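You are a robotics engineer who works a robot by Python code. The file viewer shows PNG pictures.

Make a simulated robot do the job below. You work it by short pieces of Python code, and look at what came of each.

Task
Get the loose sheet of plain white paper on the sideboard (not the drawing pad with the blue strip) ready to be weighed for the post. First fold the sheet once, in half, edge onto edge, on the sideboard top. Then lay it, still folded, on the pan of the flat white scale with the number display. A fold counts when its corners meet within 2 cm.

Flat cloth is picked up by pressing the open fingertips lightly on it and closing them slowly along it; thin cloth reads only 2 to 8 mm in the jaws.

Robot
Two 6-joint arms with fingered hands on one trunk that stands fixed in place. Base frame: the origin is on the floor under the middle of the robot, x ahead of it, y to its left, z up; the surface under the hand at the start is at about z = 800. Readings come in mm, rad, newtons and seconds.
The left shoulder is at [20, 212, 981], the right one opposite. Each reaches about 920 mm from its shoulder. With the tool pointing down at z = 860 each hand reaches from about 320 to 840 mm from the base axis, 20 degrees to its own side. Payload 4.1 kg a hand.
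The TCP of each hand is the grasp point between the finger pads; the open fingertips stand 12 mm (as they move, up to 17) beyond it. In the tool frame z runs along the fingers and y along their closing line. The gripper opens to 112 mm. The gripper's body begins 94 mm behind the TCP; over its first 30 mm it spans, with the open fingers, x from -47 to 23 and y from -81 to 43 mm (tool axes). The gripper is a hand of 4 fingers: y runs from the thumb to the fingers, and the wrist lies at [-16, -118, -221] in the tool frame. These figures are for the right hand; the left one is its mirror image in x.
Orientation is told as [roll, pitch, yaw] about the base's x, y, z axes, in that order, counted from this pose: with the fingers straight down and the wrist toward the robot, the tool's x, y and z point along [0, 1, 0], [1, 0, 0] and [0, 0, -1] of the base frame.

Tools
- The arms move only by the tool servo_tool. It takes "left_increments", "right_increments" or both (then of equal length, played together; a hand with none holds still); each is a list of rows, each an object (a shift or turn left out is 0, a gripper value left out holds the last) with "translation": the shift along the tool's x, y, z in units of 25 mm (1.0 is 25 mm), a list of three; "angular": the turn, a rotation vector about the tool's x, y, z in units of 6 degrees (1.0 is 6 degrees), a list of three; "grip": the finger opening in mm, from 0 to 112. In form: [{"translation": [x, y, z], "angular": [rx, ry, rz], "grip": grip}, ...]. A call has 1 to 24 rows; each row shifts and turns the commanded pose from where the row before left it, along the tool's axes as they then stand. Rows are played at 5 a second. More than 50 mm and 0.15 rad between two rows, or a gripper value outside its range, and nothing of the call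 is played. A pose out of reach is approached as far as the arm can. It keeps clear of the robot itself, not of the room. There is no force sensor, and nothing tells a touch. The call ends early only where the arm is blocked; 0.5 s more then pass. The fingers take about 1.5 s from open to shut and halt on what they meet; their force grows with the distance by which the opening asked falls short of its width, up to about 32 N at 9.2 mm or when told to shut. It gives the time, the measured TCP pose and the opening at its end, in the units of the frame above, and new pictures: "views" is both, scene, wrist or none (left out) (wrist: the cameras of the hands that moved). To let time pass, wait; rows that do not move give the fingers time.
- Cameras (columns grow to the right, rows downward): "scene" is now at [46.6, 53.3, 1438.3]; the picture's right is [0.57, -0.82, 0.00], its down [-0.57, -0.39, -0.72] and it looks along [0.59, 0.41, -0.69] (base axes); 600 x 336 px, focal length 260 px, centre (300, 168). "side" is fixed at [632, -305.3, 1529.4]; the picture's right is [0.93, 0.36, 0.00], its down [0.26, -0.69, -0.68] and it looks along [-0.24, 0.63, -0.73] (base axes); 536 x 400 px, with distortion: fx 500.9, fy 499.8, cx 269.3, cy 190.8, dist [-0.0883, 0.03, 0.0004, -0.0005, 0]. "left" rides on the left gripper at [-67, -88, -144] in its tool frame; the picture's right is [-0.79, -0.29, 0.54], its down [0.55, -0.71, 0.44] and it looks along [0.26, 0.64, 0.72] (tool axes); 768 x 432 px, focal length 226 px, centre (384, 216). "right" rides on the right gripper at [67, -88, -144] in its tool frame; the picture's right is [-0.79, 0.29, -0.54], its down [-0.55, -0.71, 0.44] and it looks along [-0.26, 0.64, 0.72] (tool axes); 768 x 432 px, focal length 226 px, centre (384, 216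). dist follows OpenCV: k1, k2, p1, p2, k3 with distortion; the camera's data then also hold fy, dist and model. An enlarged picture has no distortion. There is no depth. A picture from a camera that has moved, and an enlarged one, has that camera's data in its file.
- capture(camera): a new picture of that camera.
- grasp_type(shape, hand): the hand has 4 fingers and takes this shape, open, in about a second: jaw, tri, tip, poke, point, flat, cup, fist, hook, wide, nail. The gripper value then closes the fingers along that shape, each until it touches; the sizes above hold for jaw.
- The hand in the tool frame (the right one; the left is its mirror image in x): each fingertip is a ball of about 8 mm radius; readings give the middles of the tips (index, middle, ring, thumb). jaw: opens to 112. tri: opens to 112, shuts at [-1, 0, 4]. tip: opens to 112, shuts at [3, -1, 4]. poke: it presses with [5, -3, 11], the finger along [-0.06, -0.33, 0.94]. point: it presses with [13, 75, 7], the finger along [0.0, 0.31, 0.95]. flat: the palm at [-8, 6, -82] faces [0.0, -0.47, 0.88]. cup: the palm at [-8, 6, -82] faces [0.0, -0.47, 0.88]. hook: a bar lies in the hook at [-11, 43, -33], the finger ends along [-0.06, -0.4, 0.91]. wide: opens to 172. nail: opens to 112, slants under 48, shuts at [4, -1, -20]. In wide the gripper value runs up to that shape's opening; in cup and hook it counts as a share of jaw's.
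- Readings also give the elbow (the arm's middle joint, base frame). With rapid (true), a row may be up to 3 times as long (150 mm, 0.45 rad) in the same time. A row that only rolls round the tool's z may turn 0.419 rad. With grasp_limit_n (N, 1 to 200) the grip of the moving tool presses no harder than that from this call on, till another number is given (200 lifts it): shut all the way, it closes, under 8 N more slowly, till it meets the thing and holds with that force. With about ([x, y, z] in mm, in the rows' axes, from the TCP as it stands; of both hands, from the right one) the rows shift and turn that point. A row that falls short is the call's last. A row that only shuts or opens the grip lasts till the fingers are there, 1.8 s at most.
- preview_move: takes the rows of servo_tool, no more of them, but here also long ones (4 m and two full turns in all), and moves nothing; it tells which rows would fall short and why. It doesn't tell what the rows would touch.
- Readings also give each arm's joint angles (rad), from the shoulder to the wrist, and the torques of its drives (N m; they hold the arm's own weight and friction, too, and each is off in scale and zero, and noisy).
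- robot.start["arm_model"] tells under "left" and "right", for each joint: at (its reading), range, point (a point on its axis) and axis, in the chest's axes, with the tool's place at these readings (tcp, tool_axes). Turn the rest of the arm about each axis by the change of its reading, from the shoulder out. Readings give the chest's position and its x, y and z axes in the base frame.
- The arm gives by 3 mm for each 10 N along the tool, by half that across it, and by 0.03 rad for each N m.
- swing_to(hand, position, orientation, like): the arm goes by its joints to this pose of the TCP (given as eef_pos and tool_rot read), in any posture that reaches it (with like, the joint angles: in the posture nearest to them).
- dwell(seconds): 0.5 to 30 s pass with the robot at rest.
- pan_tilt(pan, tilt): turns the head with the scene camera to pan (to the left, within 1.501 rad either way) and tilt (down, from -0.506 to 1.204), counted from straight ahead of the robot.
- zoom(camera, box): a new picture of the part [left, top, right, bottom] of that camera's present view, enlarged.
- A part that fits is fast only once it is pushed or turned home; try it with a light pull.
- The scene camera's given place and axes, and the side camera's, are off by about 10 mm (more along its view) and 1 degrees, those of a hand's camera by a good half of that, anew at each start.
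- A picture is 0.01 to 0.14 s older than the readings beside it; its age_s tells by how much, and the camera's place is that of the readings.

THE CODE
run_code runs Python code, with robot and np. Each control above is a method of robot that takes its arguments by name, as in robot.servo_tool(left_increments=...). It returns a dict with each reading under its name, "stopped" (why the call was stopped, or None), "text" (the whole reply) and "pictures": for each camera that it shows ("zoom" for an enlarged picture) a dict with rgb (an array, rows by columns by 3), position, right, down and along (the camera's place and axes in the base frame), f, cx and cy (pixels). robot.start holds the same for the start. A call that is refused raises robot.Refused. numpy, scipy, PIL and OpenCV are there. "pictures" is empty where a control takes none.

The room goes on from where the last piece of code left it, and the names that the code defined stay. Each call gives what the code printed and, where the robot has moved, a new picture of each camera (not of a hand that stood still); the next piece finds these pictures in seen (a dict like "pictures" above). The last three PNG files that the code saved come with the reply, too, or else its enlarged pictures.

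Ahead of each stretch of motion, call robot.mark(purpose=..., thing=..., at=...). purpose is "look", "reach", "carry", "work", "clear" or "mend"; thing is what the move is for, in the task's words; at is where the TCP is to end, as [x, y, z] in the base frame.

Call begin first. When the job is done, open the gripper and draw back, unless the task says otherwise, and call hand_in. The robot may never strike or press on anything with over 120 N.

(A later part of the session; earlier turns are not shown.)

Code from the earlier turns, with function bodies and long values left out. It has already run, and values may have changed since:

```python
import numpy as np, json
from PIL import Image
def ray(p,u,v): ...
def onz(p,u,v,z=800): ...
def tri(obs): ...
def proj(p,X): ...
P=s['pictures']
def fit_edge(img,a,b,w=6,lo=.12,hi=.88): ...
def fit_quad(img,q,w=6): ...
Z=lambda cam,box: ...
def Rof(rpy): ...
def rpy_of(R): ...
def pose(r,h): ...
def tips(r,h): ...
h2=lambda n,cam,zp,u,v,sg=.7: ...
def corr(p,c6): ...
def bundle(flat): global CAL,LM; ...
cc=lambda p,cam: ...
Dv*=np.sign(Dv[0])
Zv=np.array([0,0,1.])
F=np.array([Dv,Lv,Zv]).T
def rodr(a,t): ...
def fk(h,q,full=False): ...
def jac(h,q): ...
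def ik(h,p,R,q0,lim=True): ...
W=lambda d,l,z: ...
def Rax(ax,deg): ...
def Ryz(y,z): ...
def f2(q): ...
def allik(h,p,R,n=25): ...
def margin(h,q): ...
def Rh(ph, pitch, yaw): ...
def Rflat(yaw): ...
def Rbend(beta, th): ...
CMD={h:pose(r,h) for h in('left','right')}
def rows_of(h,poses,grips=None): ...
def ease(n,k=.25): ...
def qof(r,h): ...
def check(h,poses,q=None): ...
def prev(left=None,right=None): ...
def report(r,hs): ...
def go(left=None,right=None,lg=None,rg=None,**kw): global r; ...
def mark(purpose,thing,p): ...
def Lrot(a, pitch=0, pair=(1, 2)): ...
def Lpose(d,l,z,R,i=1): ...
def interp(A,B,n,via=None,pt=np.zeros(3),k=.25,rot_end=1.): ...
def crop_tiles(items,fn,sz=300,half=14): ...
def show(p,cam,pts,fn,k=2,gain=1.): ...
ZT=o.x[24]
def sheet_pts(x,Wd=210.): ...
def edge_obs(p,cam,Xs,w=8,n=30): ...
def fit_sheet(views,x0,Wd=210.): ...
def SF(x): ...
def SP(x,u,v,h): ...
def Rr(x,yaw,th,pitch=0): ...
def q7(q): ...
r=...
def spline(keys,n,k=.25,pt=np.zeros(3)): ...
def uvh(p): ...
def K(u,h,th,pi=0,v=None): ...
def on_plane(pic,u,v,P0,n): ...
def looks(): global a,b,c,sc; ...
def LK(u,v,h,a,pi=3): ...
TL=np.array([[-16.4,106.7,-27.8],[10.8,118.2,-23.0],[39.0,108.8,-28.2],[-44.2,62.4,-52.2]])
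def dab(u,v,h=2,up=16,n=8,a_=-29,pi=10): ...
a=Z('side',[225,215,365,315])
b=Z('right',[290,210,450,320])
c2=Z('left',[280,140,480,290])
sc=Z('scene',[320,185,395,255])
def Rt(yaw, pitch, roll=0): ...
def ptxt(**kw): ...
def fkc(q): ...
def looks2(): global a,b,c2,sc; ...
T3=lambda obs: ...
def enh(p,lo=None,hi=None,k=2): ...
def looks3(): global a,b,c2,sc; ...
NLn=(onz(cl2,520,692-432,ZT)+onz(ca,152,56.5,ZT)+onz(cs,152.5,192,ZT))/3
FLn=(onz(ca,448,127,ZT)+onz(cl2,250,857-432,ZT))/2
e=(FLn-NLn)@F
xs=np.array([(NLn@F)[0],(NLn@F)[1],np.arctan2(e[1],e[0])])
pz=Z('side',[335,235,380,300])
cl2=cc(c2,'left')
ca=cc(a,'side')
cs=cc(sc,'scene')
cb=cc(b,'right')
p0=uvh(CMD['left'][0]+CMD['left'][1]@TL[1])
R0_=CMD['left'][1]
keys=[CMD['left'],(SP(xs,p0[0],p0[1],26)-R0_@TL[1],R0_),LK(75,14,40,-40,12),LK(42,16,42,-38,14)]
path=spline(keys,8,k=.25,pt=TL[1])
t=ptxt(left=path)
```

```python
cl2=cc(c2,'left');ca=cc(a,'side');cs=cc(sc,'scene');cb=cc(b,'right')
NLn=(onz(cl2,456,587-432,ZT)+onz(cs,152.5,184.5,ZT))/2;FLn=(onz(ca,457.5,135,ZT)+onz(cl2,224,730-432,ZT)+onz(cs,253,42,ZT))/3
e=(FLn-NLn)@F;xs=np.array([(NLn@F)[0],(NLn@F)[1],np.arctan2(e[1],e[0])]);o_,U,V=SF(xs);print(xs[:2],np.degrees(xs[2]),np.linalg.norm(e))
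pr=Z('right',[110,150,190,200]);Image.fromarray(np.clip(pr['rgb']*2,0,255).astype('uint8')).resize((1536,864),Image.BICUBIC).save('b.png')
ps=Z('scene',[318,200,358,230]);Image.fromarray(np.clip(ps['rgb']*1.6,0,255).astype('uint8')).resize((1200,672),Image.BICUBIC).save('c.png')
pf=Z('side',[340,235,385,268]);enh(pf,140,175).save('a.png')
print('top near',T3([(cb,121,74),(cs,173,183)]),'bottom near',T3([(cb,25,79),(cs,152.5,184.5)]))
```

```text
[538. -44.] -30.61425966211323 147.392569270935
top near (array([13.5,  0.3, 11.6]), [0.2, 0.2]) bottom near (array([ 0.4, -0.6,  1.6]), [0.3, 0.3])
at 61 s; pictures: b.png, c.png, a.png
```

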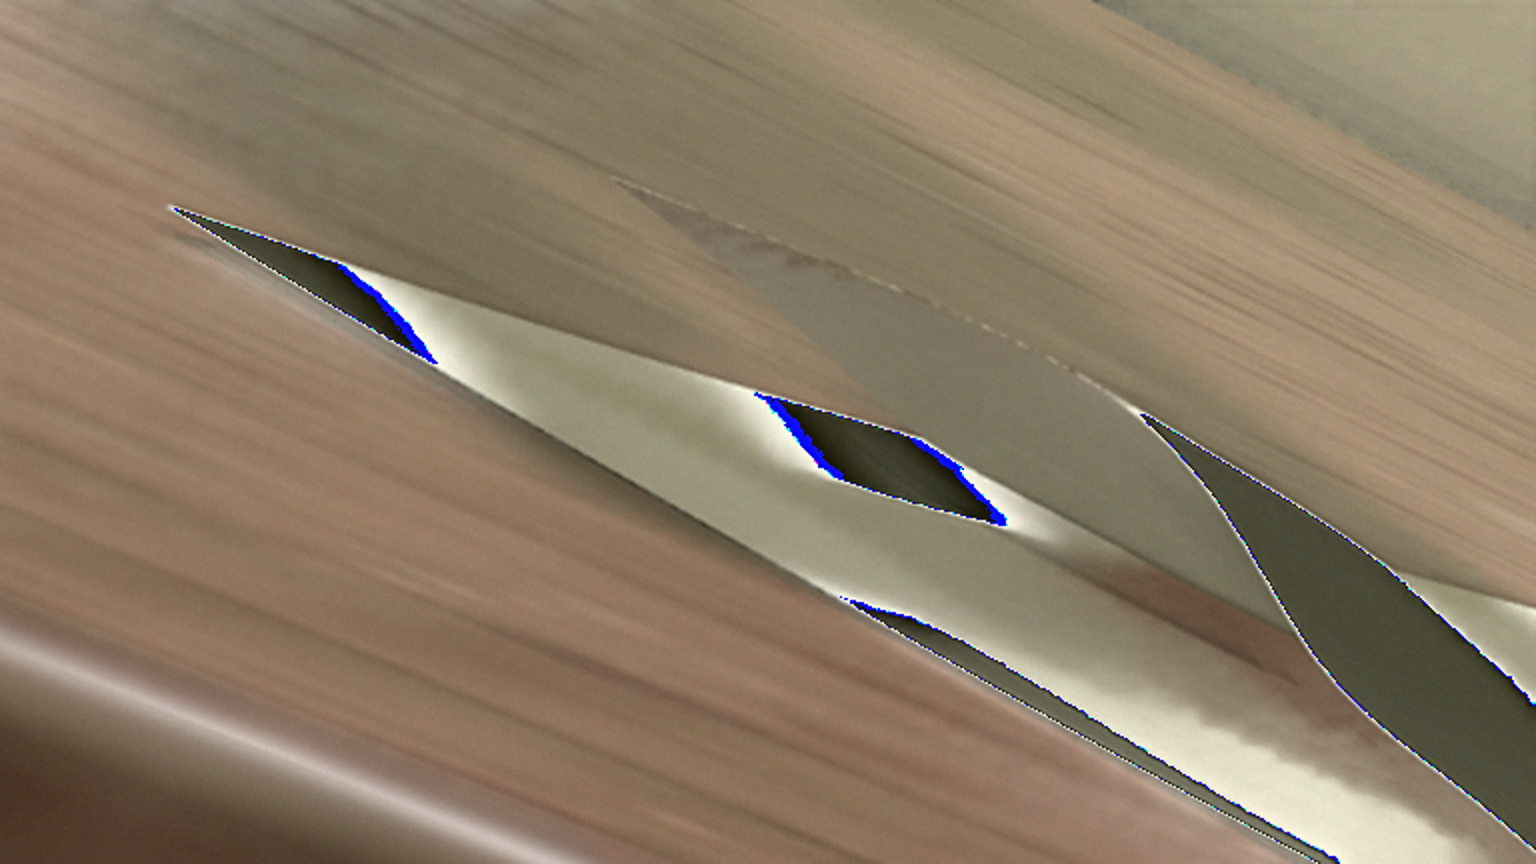

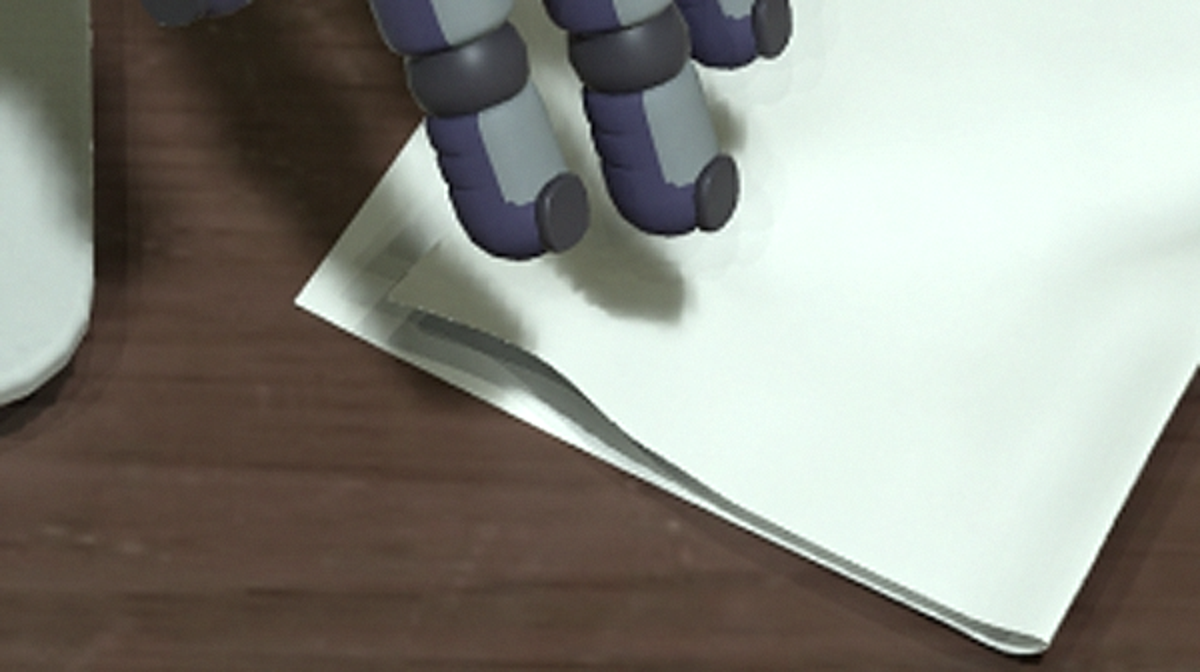

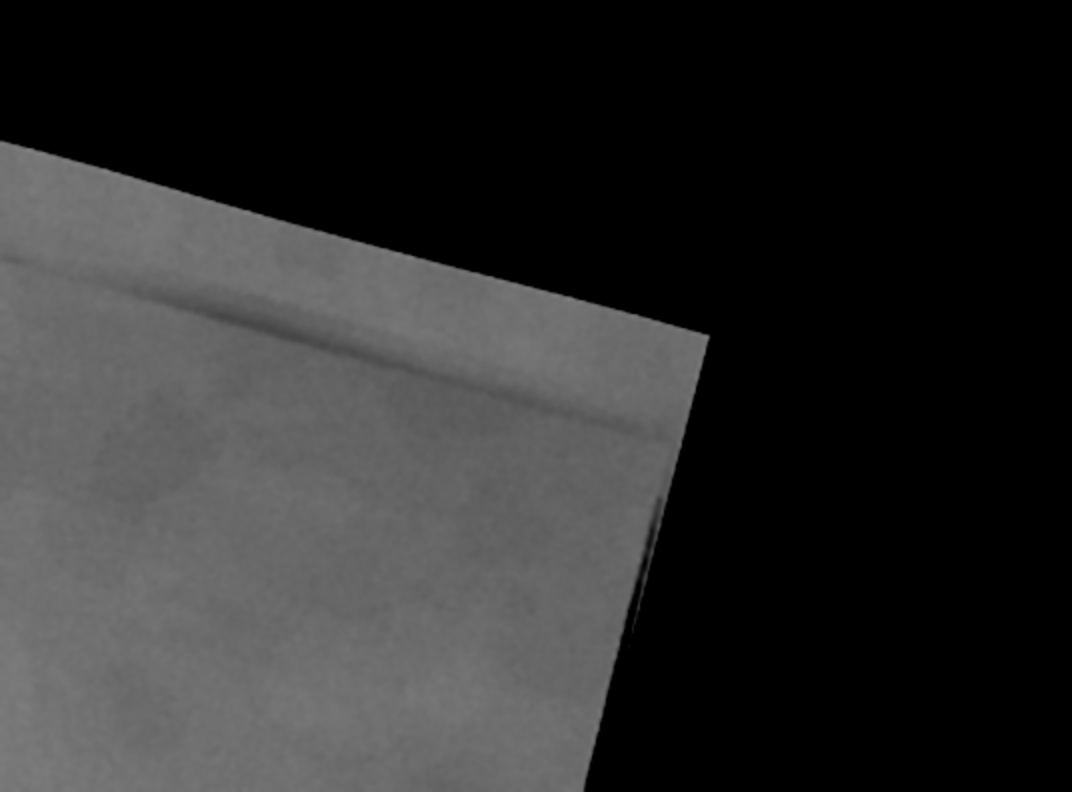

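```python
keys=[CMD['left'],LK(33,14,26,-40,14),LK(33,14,-1.5,-40,14)]
path=spline(keys,7,k=.3,pt=TL[1]);path+=[path[-1]]*2
keys=[path[-1],LK(33,14,24,-40,14),LK(45,45,32,-34,12),LK(56,72,26,-30,10)]
path2=spline(keys,8,k=.25,pt=TL[1])
check('left',path+path2);t=ptxt(left=path+path2);print(t);print((path[-1][0]+TL@path[-1][1].T)@F)
def gain(p,g): return np.clip(p['rgb'].astype(float)*g,0,255).astype('uint8')
if t.startswith('every'):
    mark('work','sheet of paper: smooth the curled corner',path[-1][0])
    go(left=path)
    Image.fromarray(gain(Z('right',[110,140,320,260]),1.5)).save('p.png')
    mark('reach','folded sheet: middle, to slide it to the edge',path2[-1][0])
    go(left=path2)
    b=Z('right',[110,140,320,260]);sc=Z('scene',[315,175,395,245])
    Image.fromarray(gain(b,1.5)).save('b.png');Image.fromarray(sc['rgb']).resize((1200,672),Image.LANCZOS).save('sc.png')
```

```text
left end [ 0.16  0.91  1.00  0.12  1.43 -1.58] min [ 0.13  0.78  1.00  0.00  1.35 -1.70] max [ 0.16  0.91  1.21  0.12  1.43 -1.58] margin 0.58 step 0.06
every row is in reach
[[519.5 -57.  811.9]
 [533.3 -79.5 797.9]
 [561.4 -90.5 797.9]
 [526.9 -16.3 852.2]]
t 63.8 stopped None
left tcp [599.1  19.1 811. ] err [ 1.6 -3.4  4.3] rot err deg [-1.9  0.7  0.1] grip 0.0
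  tips [[521.4, -60.3, 819.8], [533.6, -84.3, 806.7], [563.0, -95.6, 807.1], [529.1, -18.3, 858.7]] 
  tool [[-16.4, 106.7, -27.8], [10.2, 119.8, -23.5], [39.5, 109.8, -29.3], [-44.2, 62.4, -52.2]] 
  q [ 0.17  0.85  1.18  0.04  1.37 -1.73] tq [-4.57, -14.67, 0.76, -2.68, -1.04, -0.17, 0.16]
t 65.9 stopped None
left tcp [618.1 -19.5 826.9] err [ 0.5 -2.4  1. ] rot err deg [-0.  -0.2 -0.1] grip 0.0
  tips [[554.5, -110.3, 839.1], [571.5, -131.0, 826.7], [601.0, -137.3, 826.5], [555.4, -66.2, 876.4]] 
  tool [[-16.4, 106.7, -27.8], [10.5, 118.1, -23.3], [38.8, 108.9, -28.2], [-44.2, 62.4, -52.2]] 
  q [ 0.15  0.91  1.00  0.12  1.42 -1.58] tq [-6.49, -21.17, 0.75, -4.76, -0.02, 0.34, -0.01]
at 66 s; pictures: scene, left, side, p.png, b.png, sc.png
```

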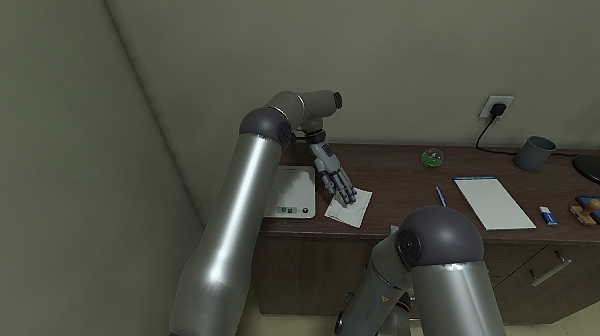

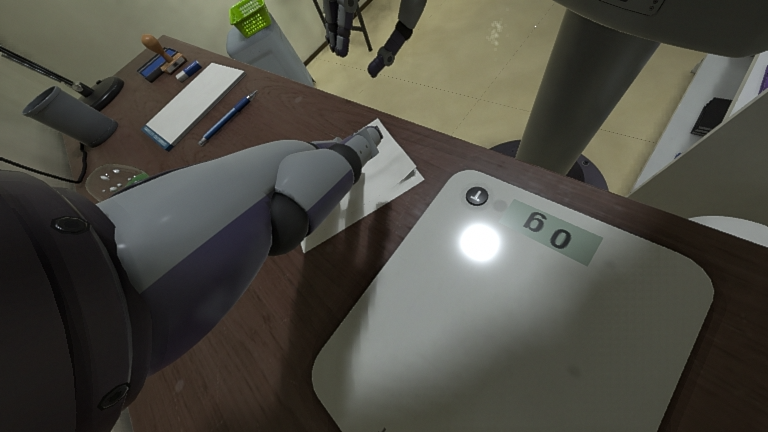

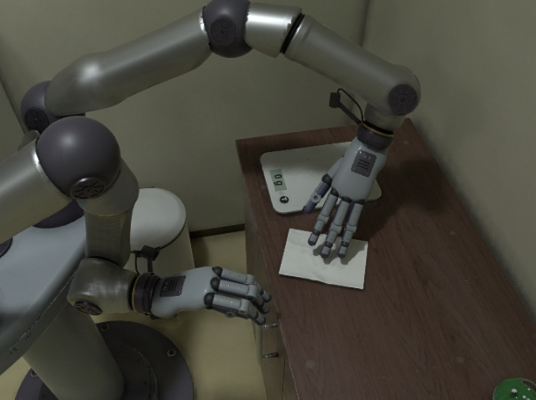

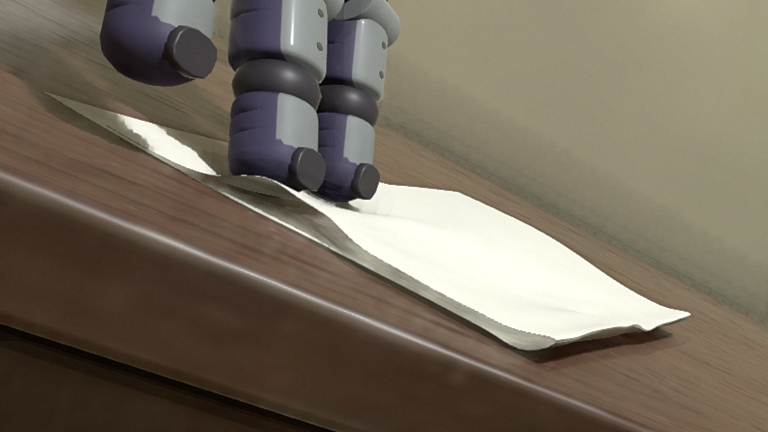

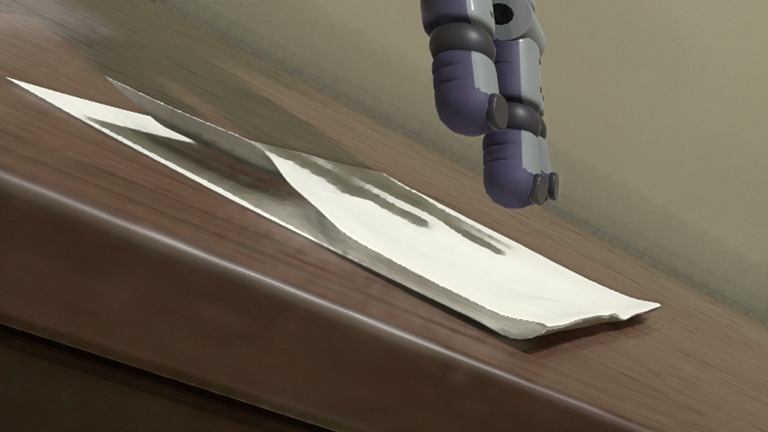

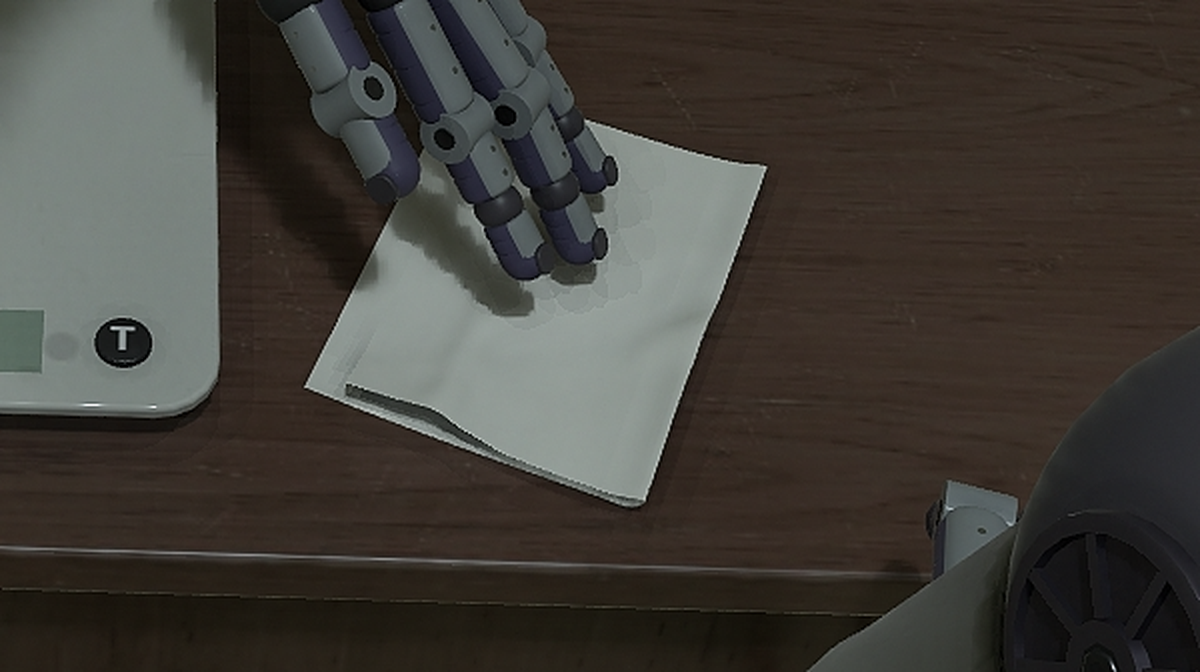

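```python
cs=cc(sc,'scene');cb=cc(b,'right');c2=Z('left',[280,100,460,270]);cl2=cc(c2,'left');a=Z('side',[250,215,390,315]);ca=cc(a,'side')
Image.fromarray(gain(c2,1.3)).resize((1536,864),Image.BICUBIC).save('c.png');Image.fromarray(a['rgb']).resize((1072,792),Image.LANCZOS).save('a.png')
A1,_=tri([(cb,105,76),(cs,173,191.5)]);A0,_=tri([(cb,6,77),(cs,152,193)]);print(uvh(A1),uvh(A0),np.linalg.norm(A1-A0))
```

```text
[16.2 -5.  10.7] [ 3.2 -6.6  1.6] 15.93988947197035
at 66 s; pictures: c.png, a.png
```

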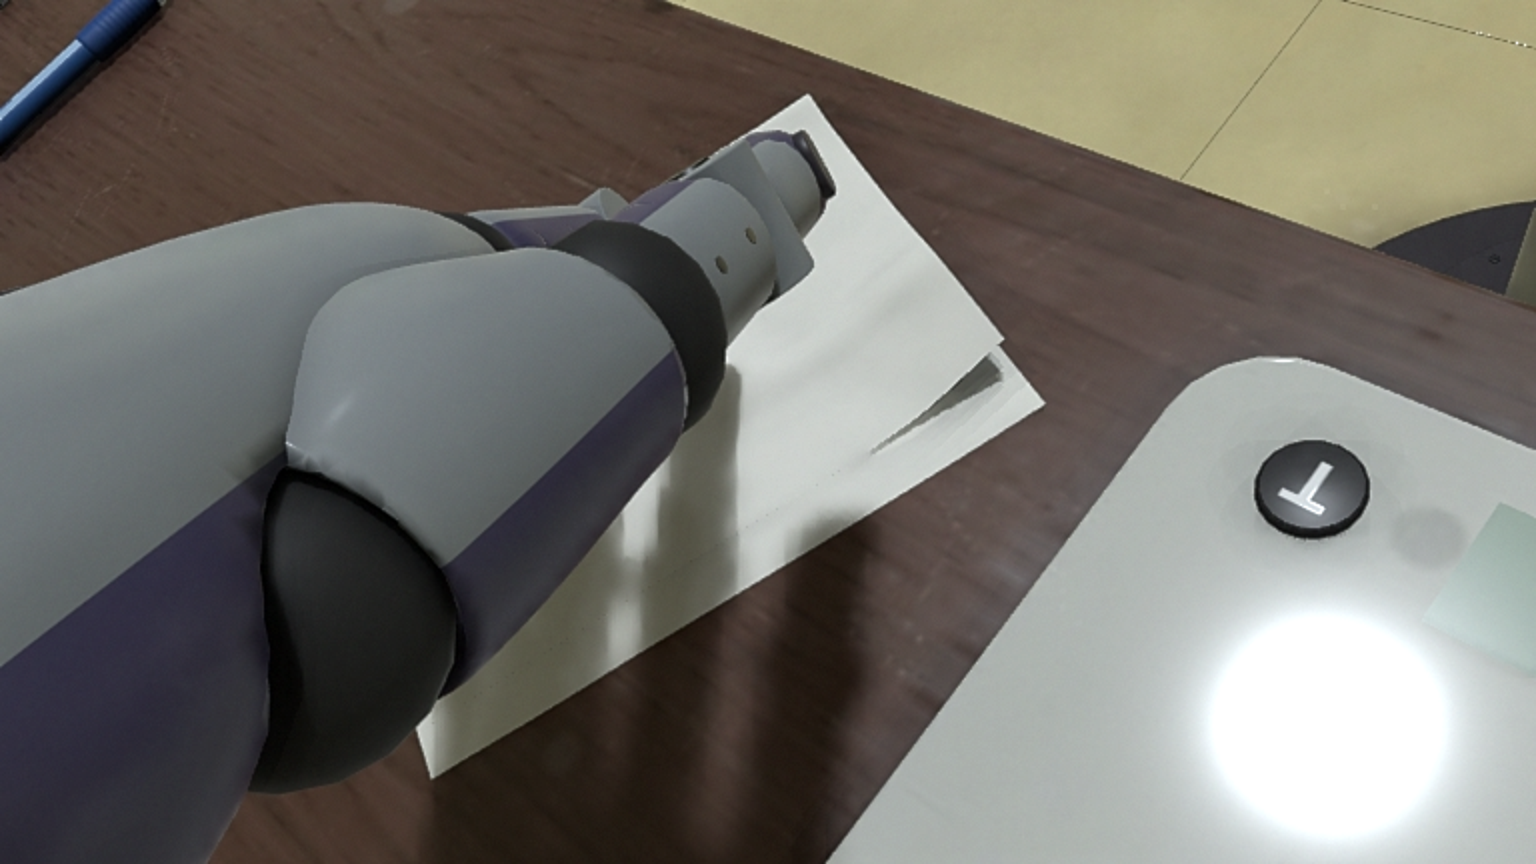

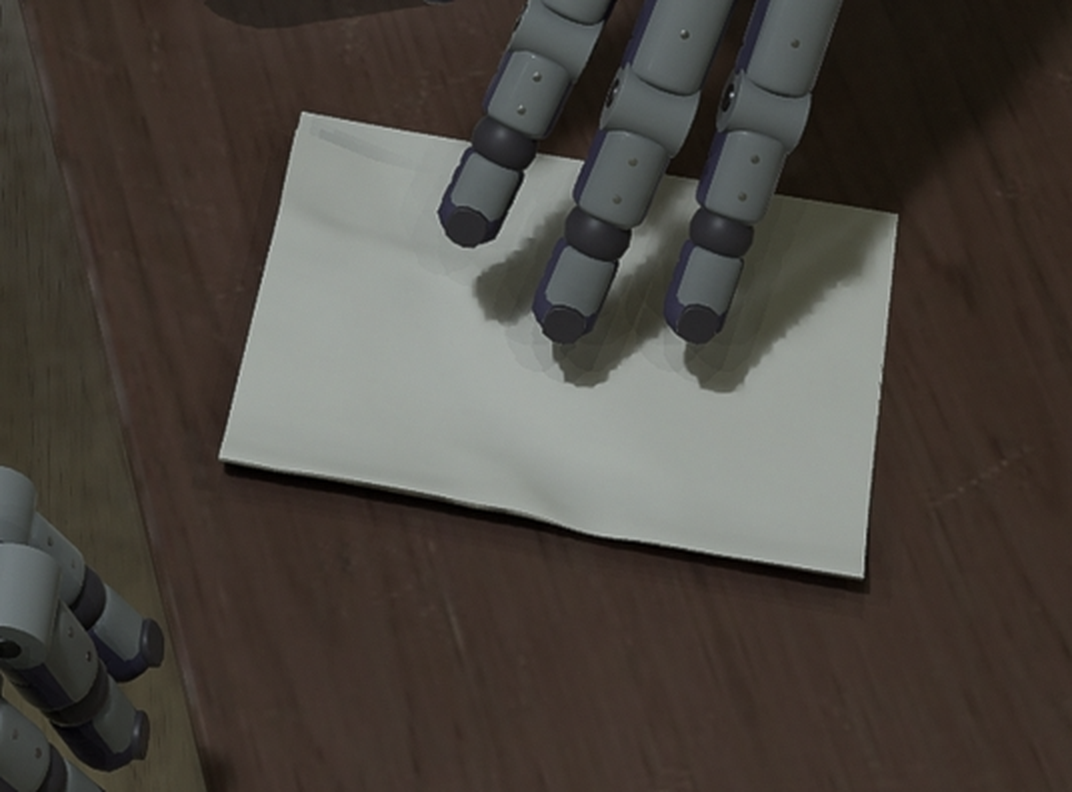

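```python
NLn=(onz(cl2,522.5,202,ZT+1)+onz(ca,151,56,ZT+1)+onz(cs,152,193,ZT+1))/3;FLn=(onz(ca,449,107,ZT)+onz(cl2,216,389,ZT))/2
e=(FLn-NLn)@F;xs=np.array([(NLn@F)[0],(NLn@F)[1],np.arctan2(e[1],e[0])]);o_,U,V=SF(xs);print(xs[:2],np.degrees(xs[2]),np.linalg.norm(e))
print('room corner',onz(cc(P['scene'],'scene'),209,239.5,70)@F,onz(cc(P['scene'],'scene'),190,296,70)@F)
Ad=LK(62,98,4.5,-29,10)
ang=np.radians(-7);xt=np.array([437+55*np.sin(-ang),-168+55*np.cos(ang),ang]);ot,Ut,Vt=SF(xt)
Rz=Rax(Zv,np.degrees(ang-xs[2]));Bd=(ot+Rz@(Ad[0]-o_),Rz@Ad[1])
p1=spline([CMD['left'],LK(61,94,18,-29,10),Ad],5,k=.3,pt=TL[1]);p2=interp(Ad,Bd,9,pt=TL[1])
check('left',p1+p2);t=ptxt(left=p1+p2);print(t,xt[:2],(Bd[0]+TL@Bd[1].T)@F)
if t.startswith('every'):
    mark('reach','folded sheet',Ad[0]);go(left=p1,)
    mark('work','folded sheet: slide it to the front edge',Bd[0]);go(left=p2)
    a=Z('side',[225,235,365,340]);sc=Z('scene',[335,190,415,260]);b=Z('right',[200,170,420,330])
    Image.fromarray(gain(b,1.5)).save('b.png');Image.fromarray(sc['rgb']).resize((1200,672),Image.LANCZOS).save('sc.png');Image.fromarray(a['rgb']).resize((1072,792),Image.LANCZOS).save('a.png')
```

```text
[530.9 -43. ] -23.499622150876085 147.59455768304318
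room corner [873.  575.6  70. ] [551.5 579.4  70. ]
left end [ 0.08  0.75  1.49  0.21  0.95 -1.32] min [ 0.08  0.75  0.81  0.12  0.95 -1.58] max [ 0.17  1.03  1.49  0.21  1.50 -1.32] margin 0.51 step 0.11
every row is in reach [ 443.7 -113.4] [[ 510.8 -172.2  816.8]
 [ 533.4 -186.9  803.9]
 [ 563.4 -183.8  803.9]
 [ 498.4 -129.9  854.1]]
t 67.4 stopped None
left tcp [641.4 -26.9 807.1] err [ 1.1 -0.6  2.7] rot err deg [-0.6 -0.1 -0.2] grip 0.0
  tips [[579.2, -118.5, 820.4], [596.7, -139.9, 808.8], [625.8, -146.2, 808.7], [579.5, -74.1, 857.3]] 
  tool [[-16.4, 106.7, -27.8], [10.8, 118.6, -24.1], [38.9, 110.0, -29.2], [-44.2, 62.4, -52.2]] 
  q [ 0.17  1.03  0.80  0.13  1.50 -1.58] tq [-6.17, -19.5, 0.74, -4.51, -0.12, 0.14, 0.06]
t 69.7 stopped None
left tcp [546.8 -66.1 807.1] err [3.  0.3 2.7] rot err deg [-0.7 -0.1  0.2] grip 0.0
  tips [[514.1, -171.8, 820.8], [536.8, -186.5, 807.6], [566.9, -182.4, 807.1], [501.5, -129.1, 857.6]] 
  tool [[-16.4, 106.7, -27.8], [10.9, 118.2, -22.5], [39.1, 108.0, -27.1], [-44.2, 62.4, -52.2]] 
  q [ 0.08  0.75  1.48  0.22  0.95 -1.33] tq [-5.59, -15.9, 0.75, -3.16, -0.19, 0.33, 0.02]
at 70 s; pictures: scene, left, side, b.png, sc.png, a.png
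```

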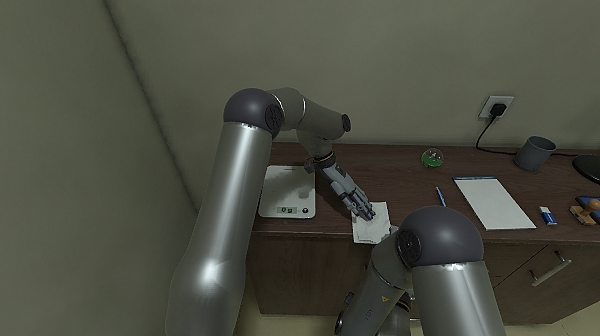

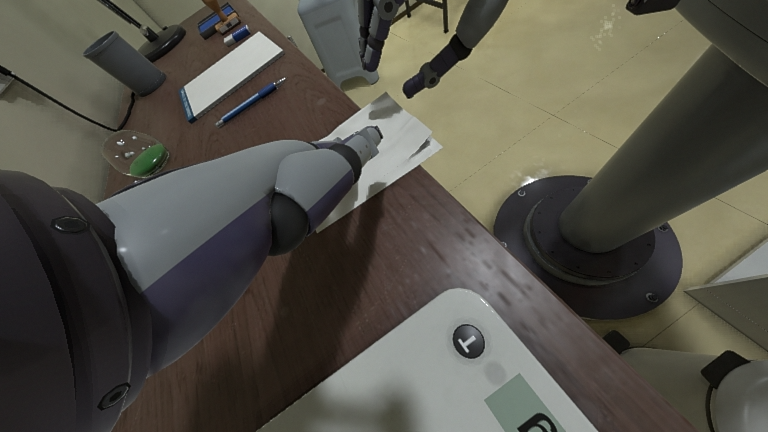

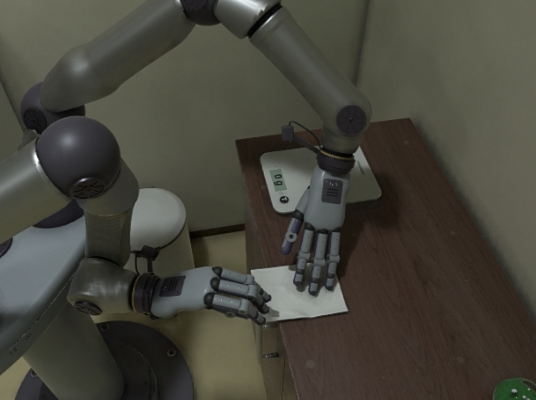

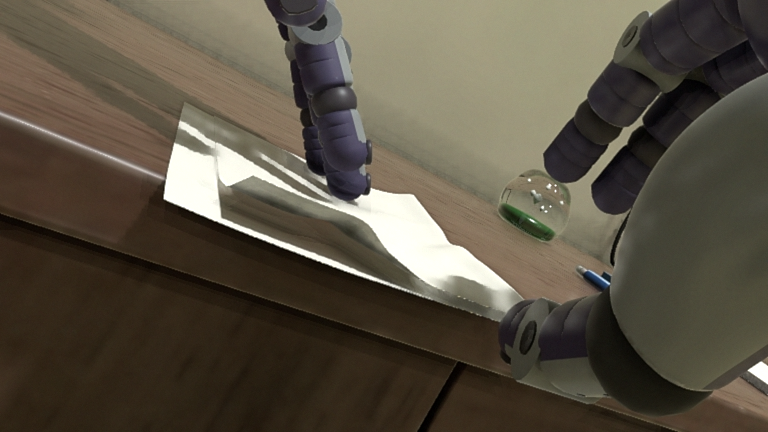

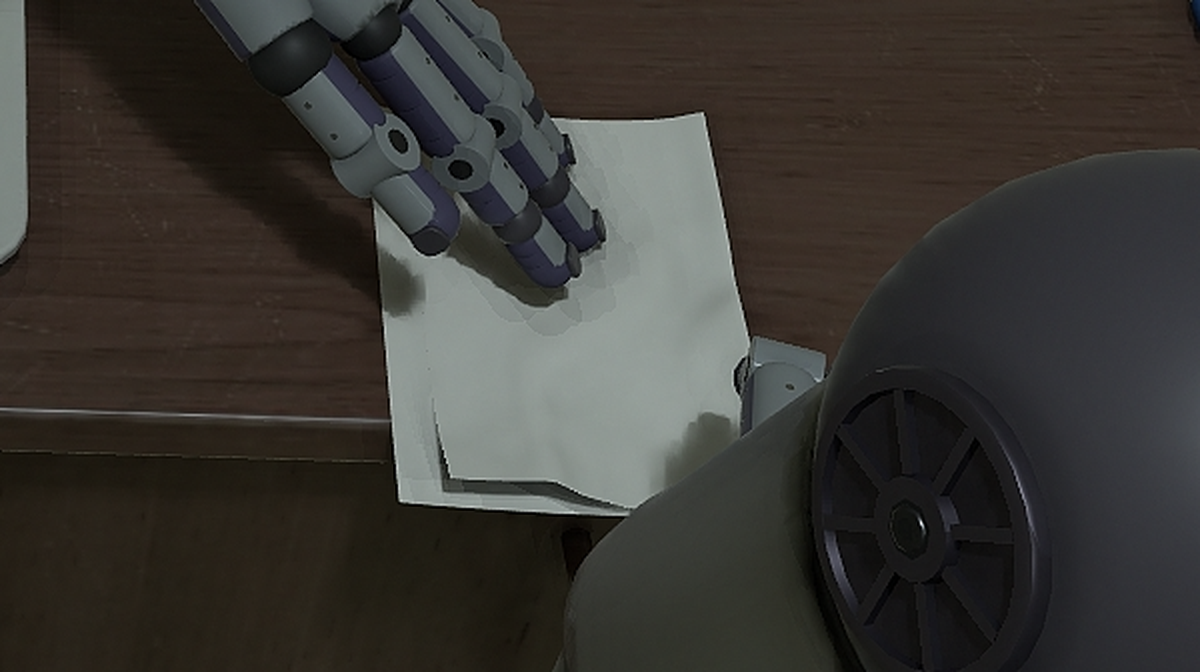

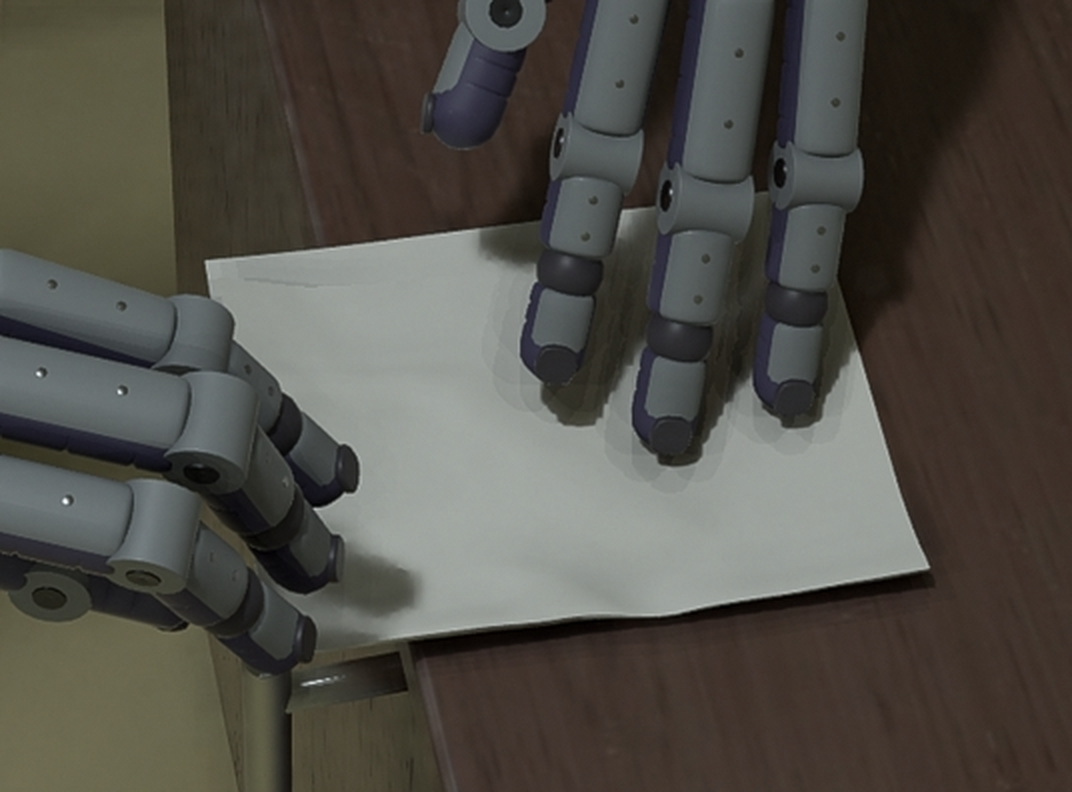

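```python
ca=cc(a,'side');cs=cc(sc,'scene');cb=cc(b,'right')
NLn,e1=tri([(ca,102.5,130),(cs,199.5,251),(cb,164,200)]);print(NLn@F,e1)
e=(onz(ca,382.5,95.5,ZT)-onz(ca,102.5,130,ZT))@F;xs=np.array([(NLn@F)[0],(NLn@F)[1],np.arctan2(e[1],e[0])]);o_,U,V=SF(xs);print(xs[:2],np.degrees(xs[2]),SP(xs,55,0,0)@F)
print('top near',T3([(cs,224.5,238.5),(cb,226,186)]),'bottom mid',uvh(onz(cs,300,258,ZT)))
mark('reach','folded sheet: overhanging edge',SP(xs,55,18,12))
r=robot.grasp_type(shape='tip',hand='right');report(r,['right'])
a=Z('side',[150,240,330,375])
```

```text
[ 441.6 -122.   802. ] [0.1, 0.1, 0.1]
[ 441.6 -122. ] -3.0279075149818917 [ 438.7 -176.9  799.4]
top near (array([11.5,  5.1,  9.5]), [1.9, 1.9]) bottom mid [57.5  2.1  0. ]
right tcp [ 428.6 -214.7  836.1] err [-3.4  0.3 -1.9] rot err deg [ 0.4  0.2 -0. ] grip 111.2
  tips [[468.1, -218.4, 885.7], [396.4, -215.2, 840.3], [379.5, -227.6, 841.8], [396.3, -201.5, 782.5]] 
  tool [[12.3, 62.2, 4.0], [-11.1, -13.1, -27.6], [-28.4, -17.8, -38.6], [-1.1, -63.9, 1.5]] 
  q [-0.77  1.26  2.31  0.58 -1.90 -0.07] tq [-4.15, -18.36, 0.44, -0.06, 0.06, -1.35, -0.01]
at 71 s; pictures: scene, right, side, 338_zoom.png
```

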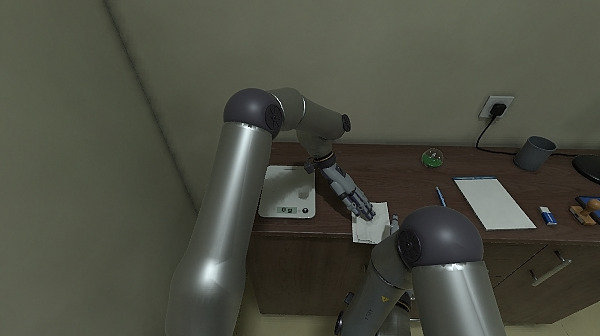

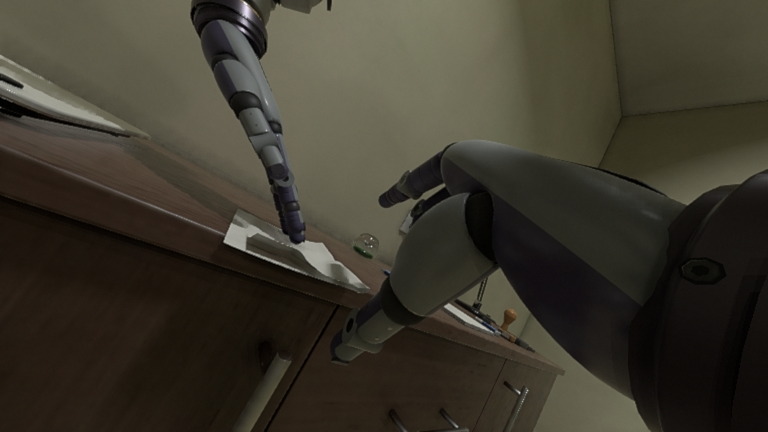

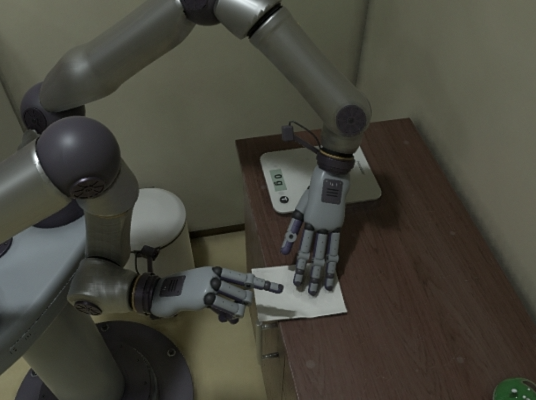

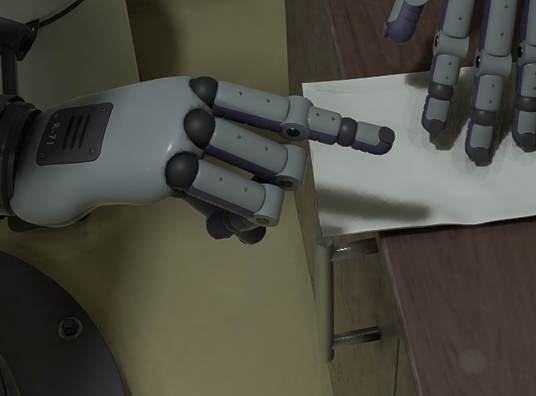

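```python
RP=Rt(-8,35,0);PTt=np.array([3,-1,4.])
thumb44=np.array([1.5,-30,3.])
tA=SP(xs,56,14.5,-13);APP=(tA-RP@thumb44,RP)
PIN=(SP(xs,56,17,15)-RP@PTt,RP)
print(APP[0]@F,PIN[0]@F)
pa=spline([CMD['right'],(APP[0]-V*33-U*-6+Zv*2,Rt(-11,35,1)),APP],8,k=.3)
check('right',pa+[PIN]);print(ptxt(right=pa+[PIN]))
print(np.array([(p+R@thumb44)@F for p,R in pa]))
LPARK=(W(520,330,960),CMD['left'][1])
for yaw in(-4,2):
  for l_ in(60,68):
    R=Rt(yaw,38);P1=(W(581,l_,842)-R@PTt,R);R2=Rt(yaw,55);P0_=(W(640,l_,950)-R2@PTt,R2);P2=(P1[0]-Dv*50+Zv*3,R)
    q,e=ik('right',*P1,qof(r,'right'),lim=False);q0_,e=ik('right',*P0_,q,lim=False)
    print(yaw,l_,f2(q0_),f2(q),ptxt(left=[(CMD['left'][0]+Zv*100,CMD['left'][1])]+[LPARK]*5,right=[CMD['right'],CMD['right'],(W(520,-170,950),R2),P0_,P1,P2]))
```

```text
[ 467.5 -182.2  812.7] [ 452.5 -181.4  817.5]
right end [-0.71  1.27  2.30  0.31 -1.87 -0.19] min [-0.77  1.26  2.25  0.29 -1.93 -0.21] max [-0.70  1.31  2.32  0.56 -1.83 -0.08] margin 0.08 step 0.06
every row is in reach
[[ 417.8 -203.7  807.9]
 [ 416.1 -196.2  800.4]
 [ 416.8 -188.6  792.8]
 [ 419.6 -182.5  788.7]
 [ 425.6 -178.1  787.5]
 [ 436.5 -177.   786.7]
 [ 447.5 -177.9  786.4]
 [ 453.1 -178.7  786.4]]
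-4 60 [-1.03  1.19  1.03  1.45 -0.59 -1.44] [-1.14  1.38  1.50  0.72 -1.18 -0.49] every row is in reach
-4 68 [-1.04  1.20  1.00  1.47 -0.59 -1.46] [-1.15  1.39  1.48  0.74 -1.18 -0.50] every row is in reach
2 60 [-1.00  1.16  1.08  1.36 -0.47 -1.38] [-1.10  1.35  1.58  0.56 -1.18 -0.41] every row is in reach
2 68 [-1.01  1.17  1.06  1.38 -0.48 -1.41] [-1.12  1.36  1.56  0.58 -1.17 -0.42] every row is in reach
at 71 s; pictures: scene, side
```

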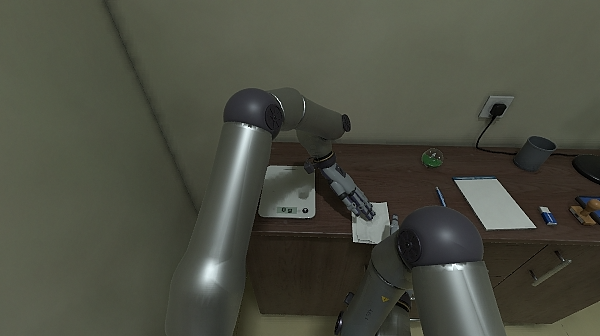

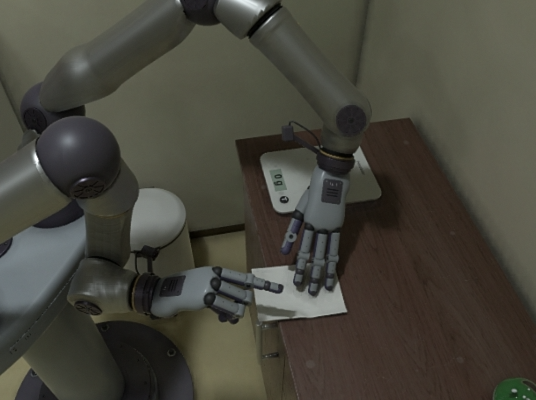

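```python
mark('reach','folded sheet: overhanging edge',APP[0])
go(right=pa,rg=[96,82,68,56,48,44,44,44])
b=Z('right',[260,170,480,340]);c2=Z('left',[330,60,500,190]);a=Z('side',[215,250,335,340])
Image.fromarray(gain(b,1.6)).save('b.png');Image.fromarray(gain(c2,1.3)).save('c.png');Image.fromarray(a['rgb']).save('a.png')
```

```text
t 72.8 stopped None
right tcp [ 463.7 -183.1  810.1] err [-3.8 -0.9 -2.6] rot err deg [ 0.2  0.1 -0.3] grip 45.2
  tips [[485.3, -177.6, 830.5], [424.6, -188.4, 816.9], [411.0, -202.7, 819.7], [448.2, -180.6, 780.9]] 
  tool [[8.6, 28.5, 5.1], [-10.9, -16.2, -35.0], [-27.0, -20.5, -45.9], [0.1, -32.9, 3.9]] 
  q [-0.70  1.29  2.25  0.30 -1.84 -0.20] tq [-5.19, -18.1, 0.37, -1.15, 0.08, -1.42, 0.05]
at 73 s; pictures: scene, right, side, b.png, c.png, a.png
```

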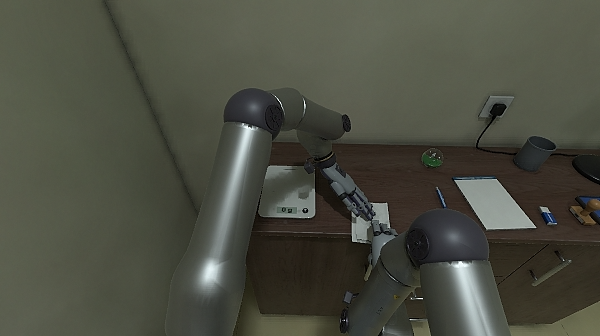

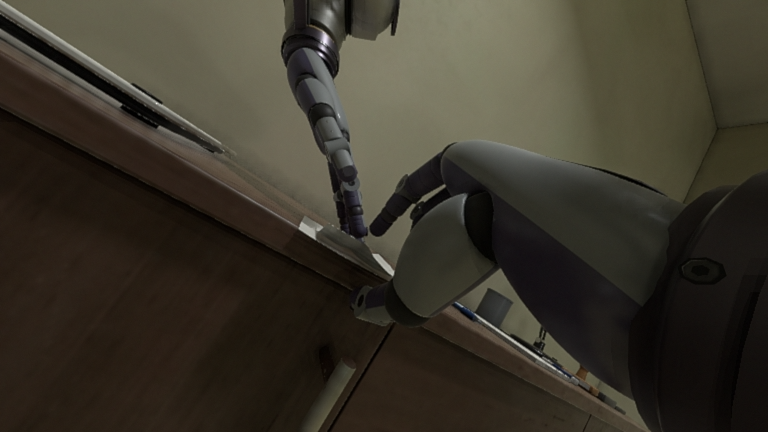

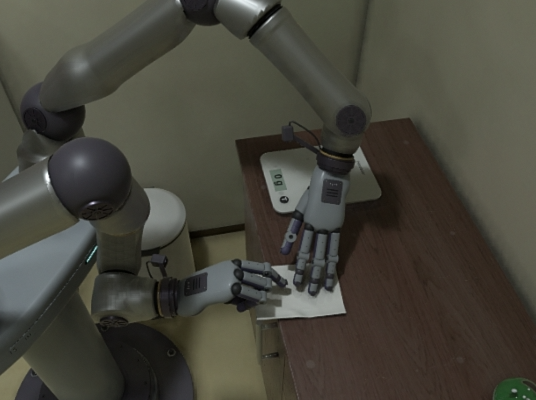

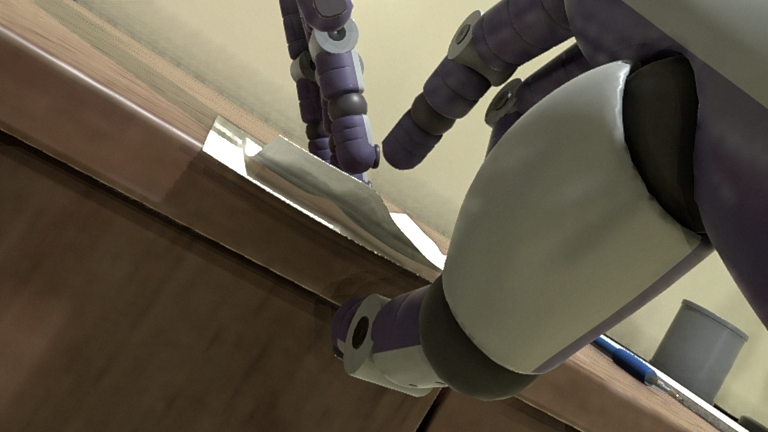

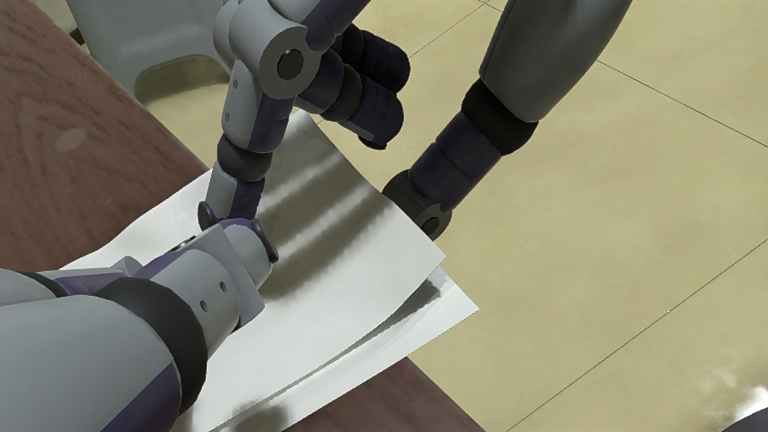

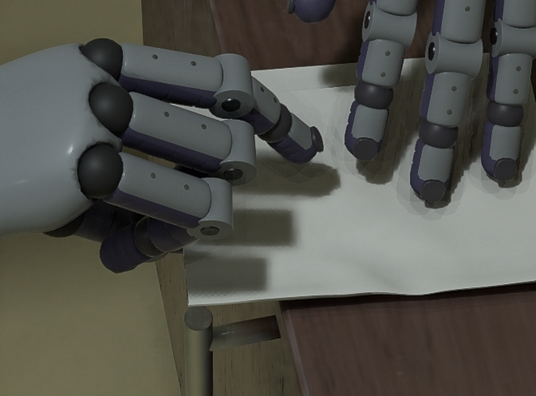

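```python
CMD['right']=(CMD['right'][0]+F@np.array([-3.6,-.4,-2.3]),CMD['right'][1])
cl2=cc(c2,'left');cb=cc(b,'right');ca=cc(a,'side')
NLn,e1=tri([(cl2,480,309),(cb,202,150)]);T_,e2=tri([(cl2,447,256),(cb,280,135)]);print(NLn@F,e1,T_@F,e2)
print(onz(cl2,480,309,ZT+1)@F,onz(ca,189,304,ZT+6)@F,onz(ca,255,70,ZT)@F,onz(ca,485,53,ZT)@F)
e=(onz(ca,485,53,ZT)-onz(ca,255,70,ZT))@F;n_=onz(cl2,480,309,ZT+1)@F
xs=np.array([n_[0],n_[1],np.arctan2(e[1],e[0])]);o_,U,V=SF(xs);print(xs[:2],np.degrees(xs[2]),[uvh(t) for t in tips(r,'right')])
PIN=(SP(xs,57,20,16)-RP@PTt,RP);print(PIN[0]@F,(PIN[0]+RP@np.array([1,-9,3]))@F)
```

```text
[ 445.4 -115.   801.2] [0.5, 0.5] [ 445.7 -127.8  813.5] [0.3, 0.3]
[ 444.8 -116.2  800.4] [ 433.8 -221.3  805.4] [ 480.6 -120.   799.4] [ 575.8 -130.5  799.4]
[ 444.8 -116.2] -6.317139603353675 [array([56.6, 47. , 31.1]), array([ 74. , -12.2,  17.5]), array([ 89.7, -24.1,  20.2]), array([ 63.7,  10.4, -18.5])]
[ 455.4 -177.6  818.5] [ 452.8 -176.3  809.4]
at 73 s; pictures: none, as the robot has not moved
```

```python
pa=interp(CMD['right'],PIN,5)+[PIN]
t=ptxt(right=pa);print(t)
if t.startswith('every'):
    mark('reach','folded sheet: pinch the overhanging edge',PIN[0])
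    go(right=pa,rg=[44,38,29,18,8,0],grasp_limit_n=5)
    b=Z('right',[260,170,480,340]);c2=Z('left',[330,60,500,190]);a=Z('side',[215,250,355,345])
    Image.fromarray(gain(b,1.6)).save('b.png');Image.fromarray(gain(c2,1.3)).save('c.png');Image.fromarray(a['rgb']).save('a.png')
```

```text
every row is in reach
t 75.4 stopped None
right tcp [ 455.9 -177.6  819.2] err [0.6 0.  0.7] rot err deg [ 0.2  0.  -0.3] grip 0.1
  tips [[462.7, -172.7, 820.0], [419.3, -183.3, 826.9], [402.4, -197.8, 827.7], [454.7, -176.4, 808.1]] 
  tool [[5.8, 4.1, 4.4], [-10.9, -14.0, -33.5], [-27.7, -21.7, -45.9], [1.0, -9.9, 5.2]] 
  q [-0.73  1.27  2.28  0.33 -1.85 -0.18] tq [-4.69, -17.92, -0.35, -0.69, 0.09, -1.38, 0.01]
at 75 s; pictures: scene, right, side, b.png, c.png, a.png
```

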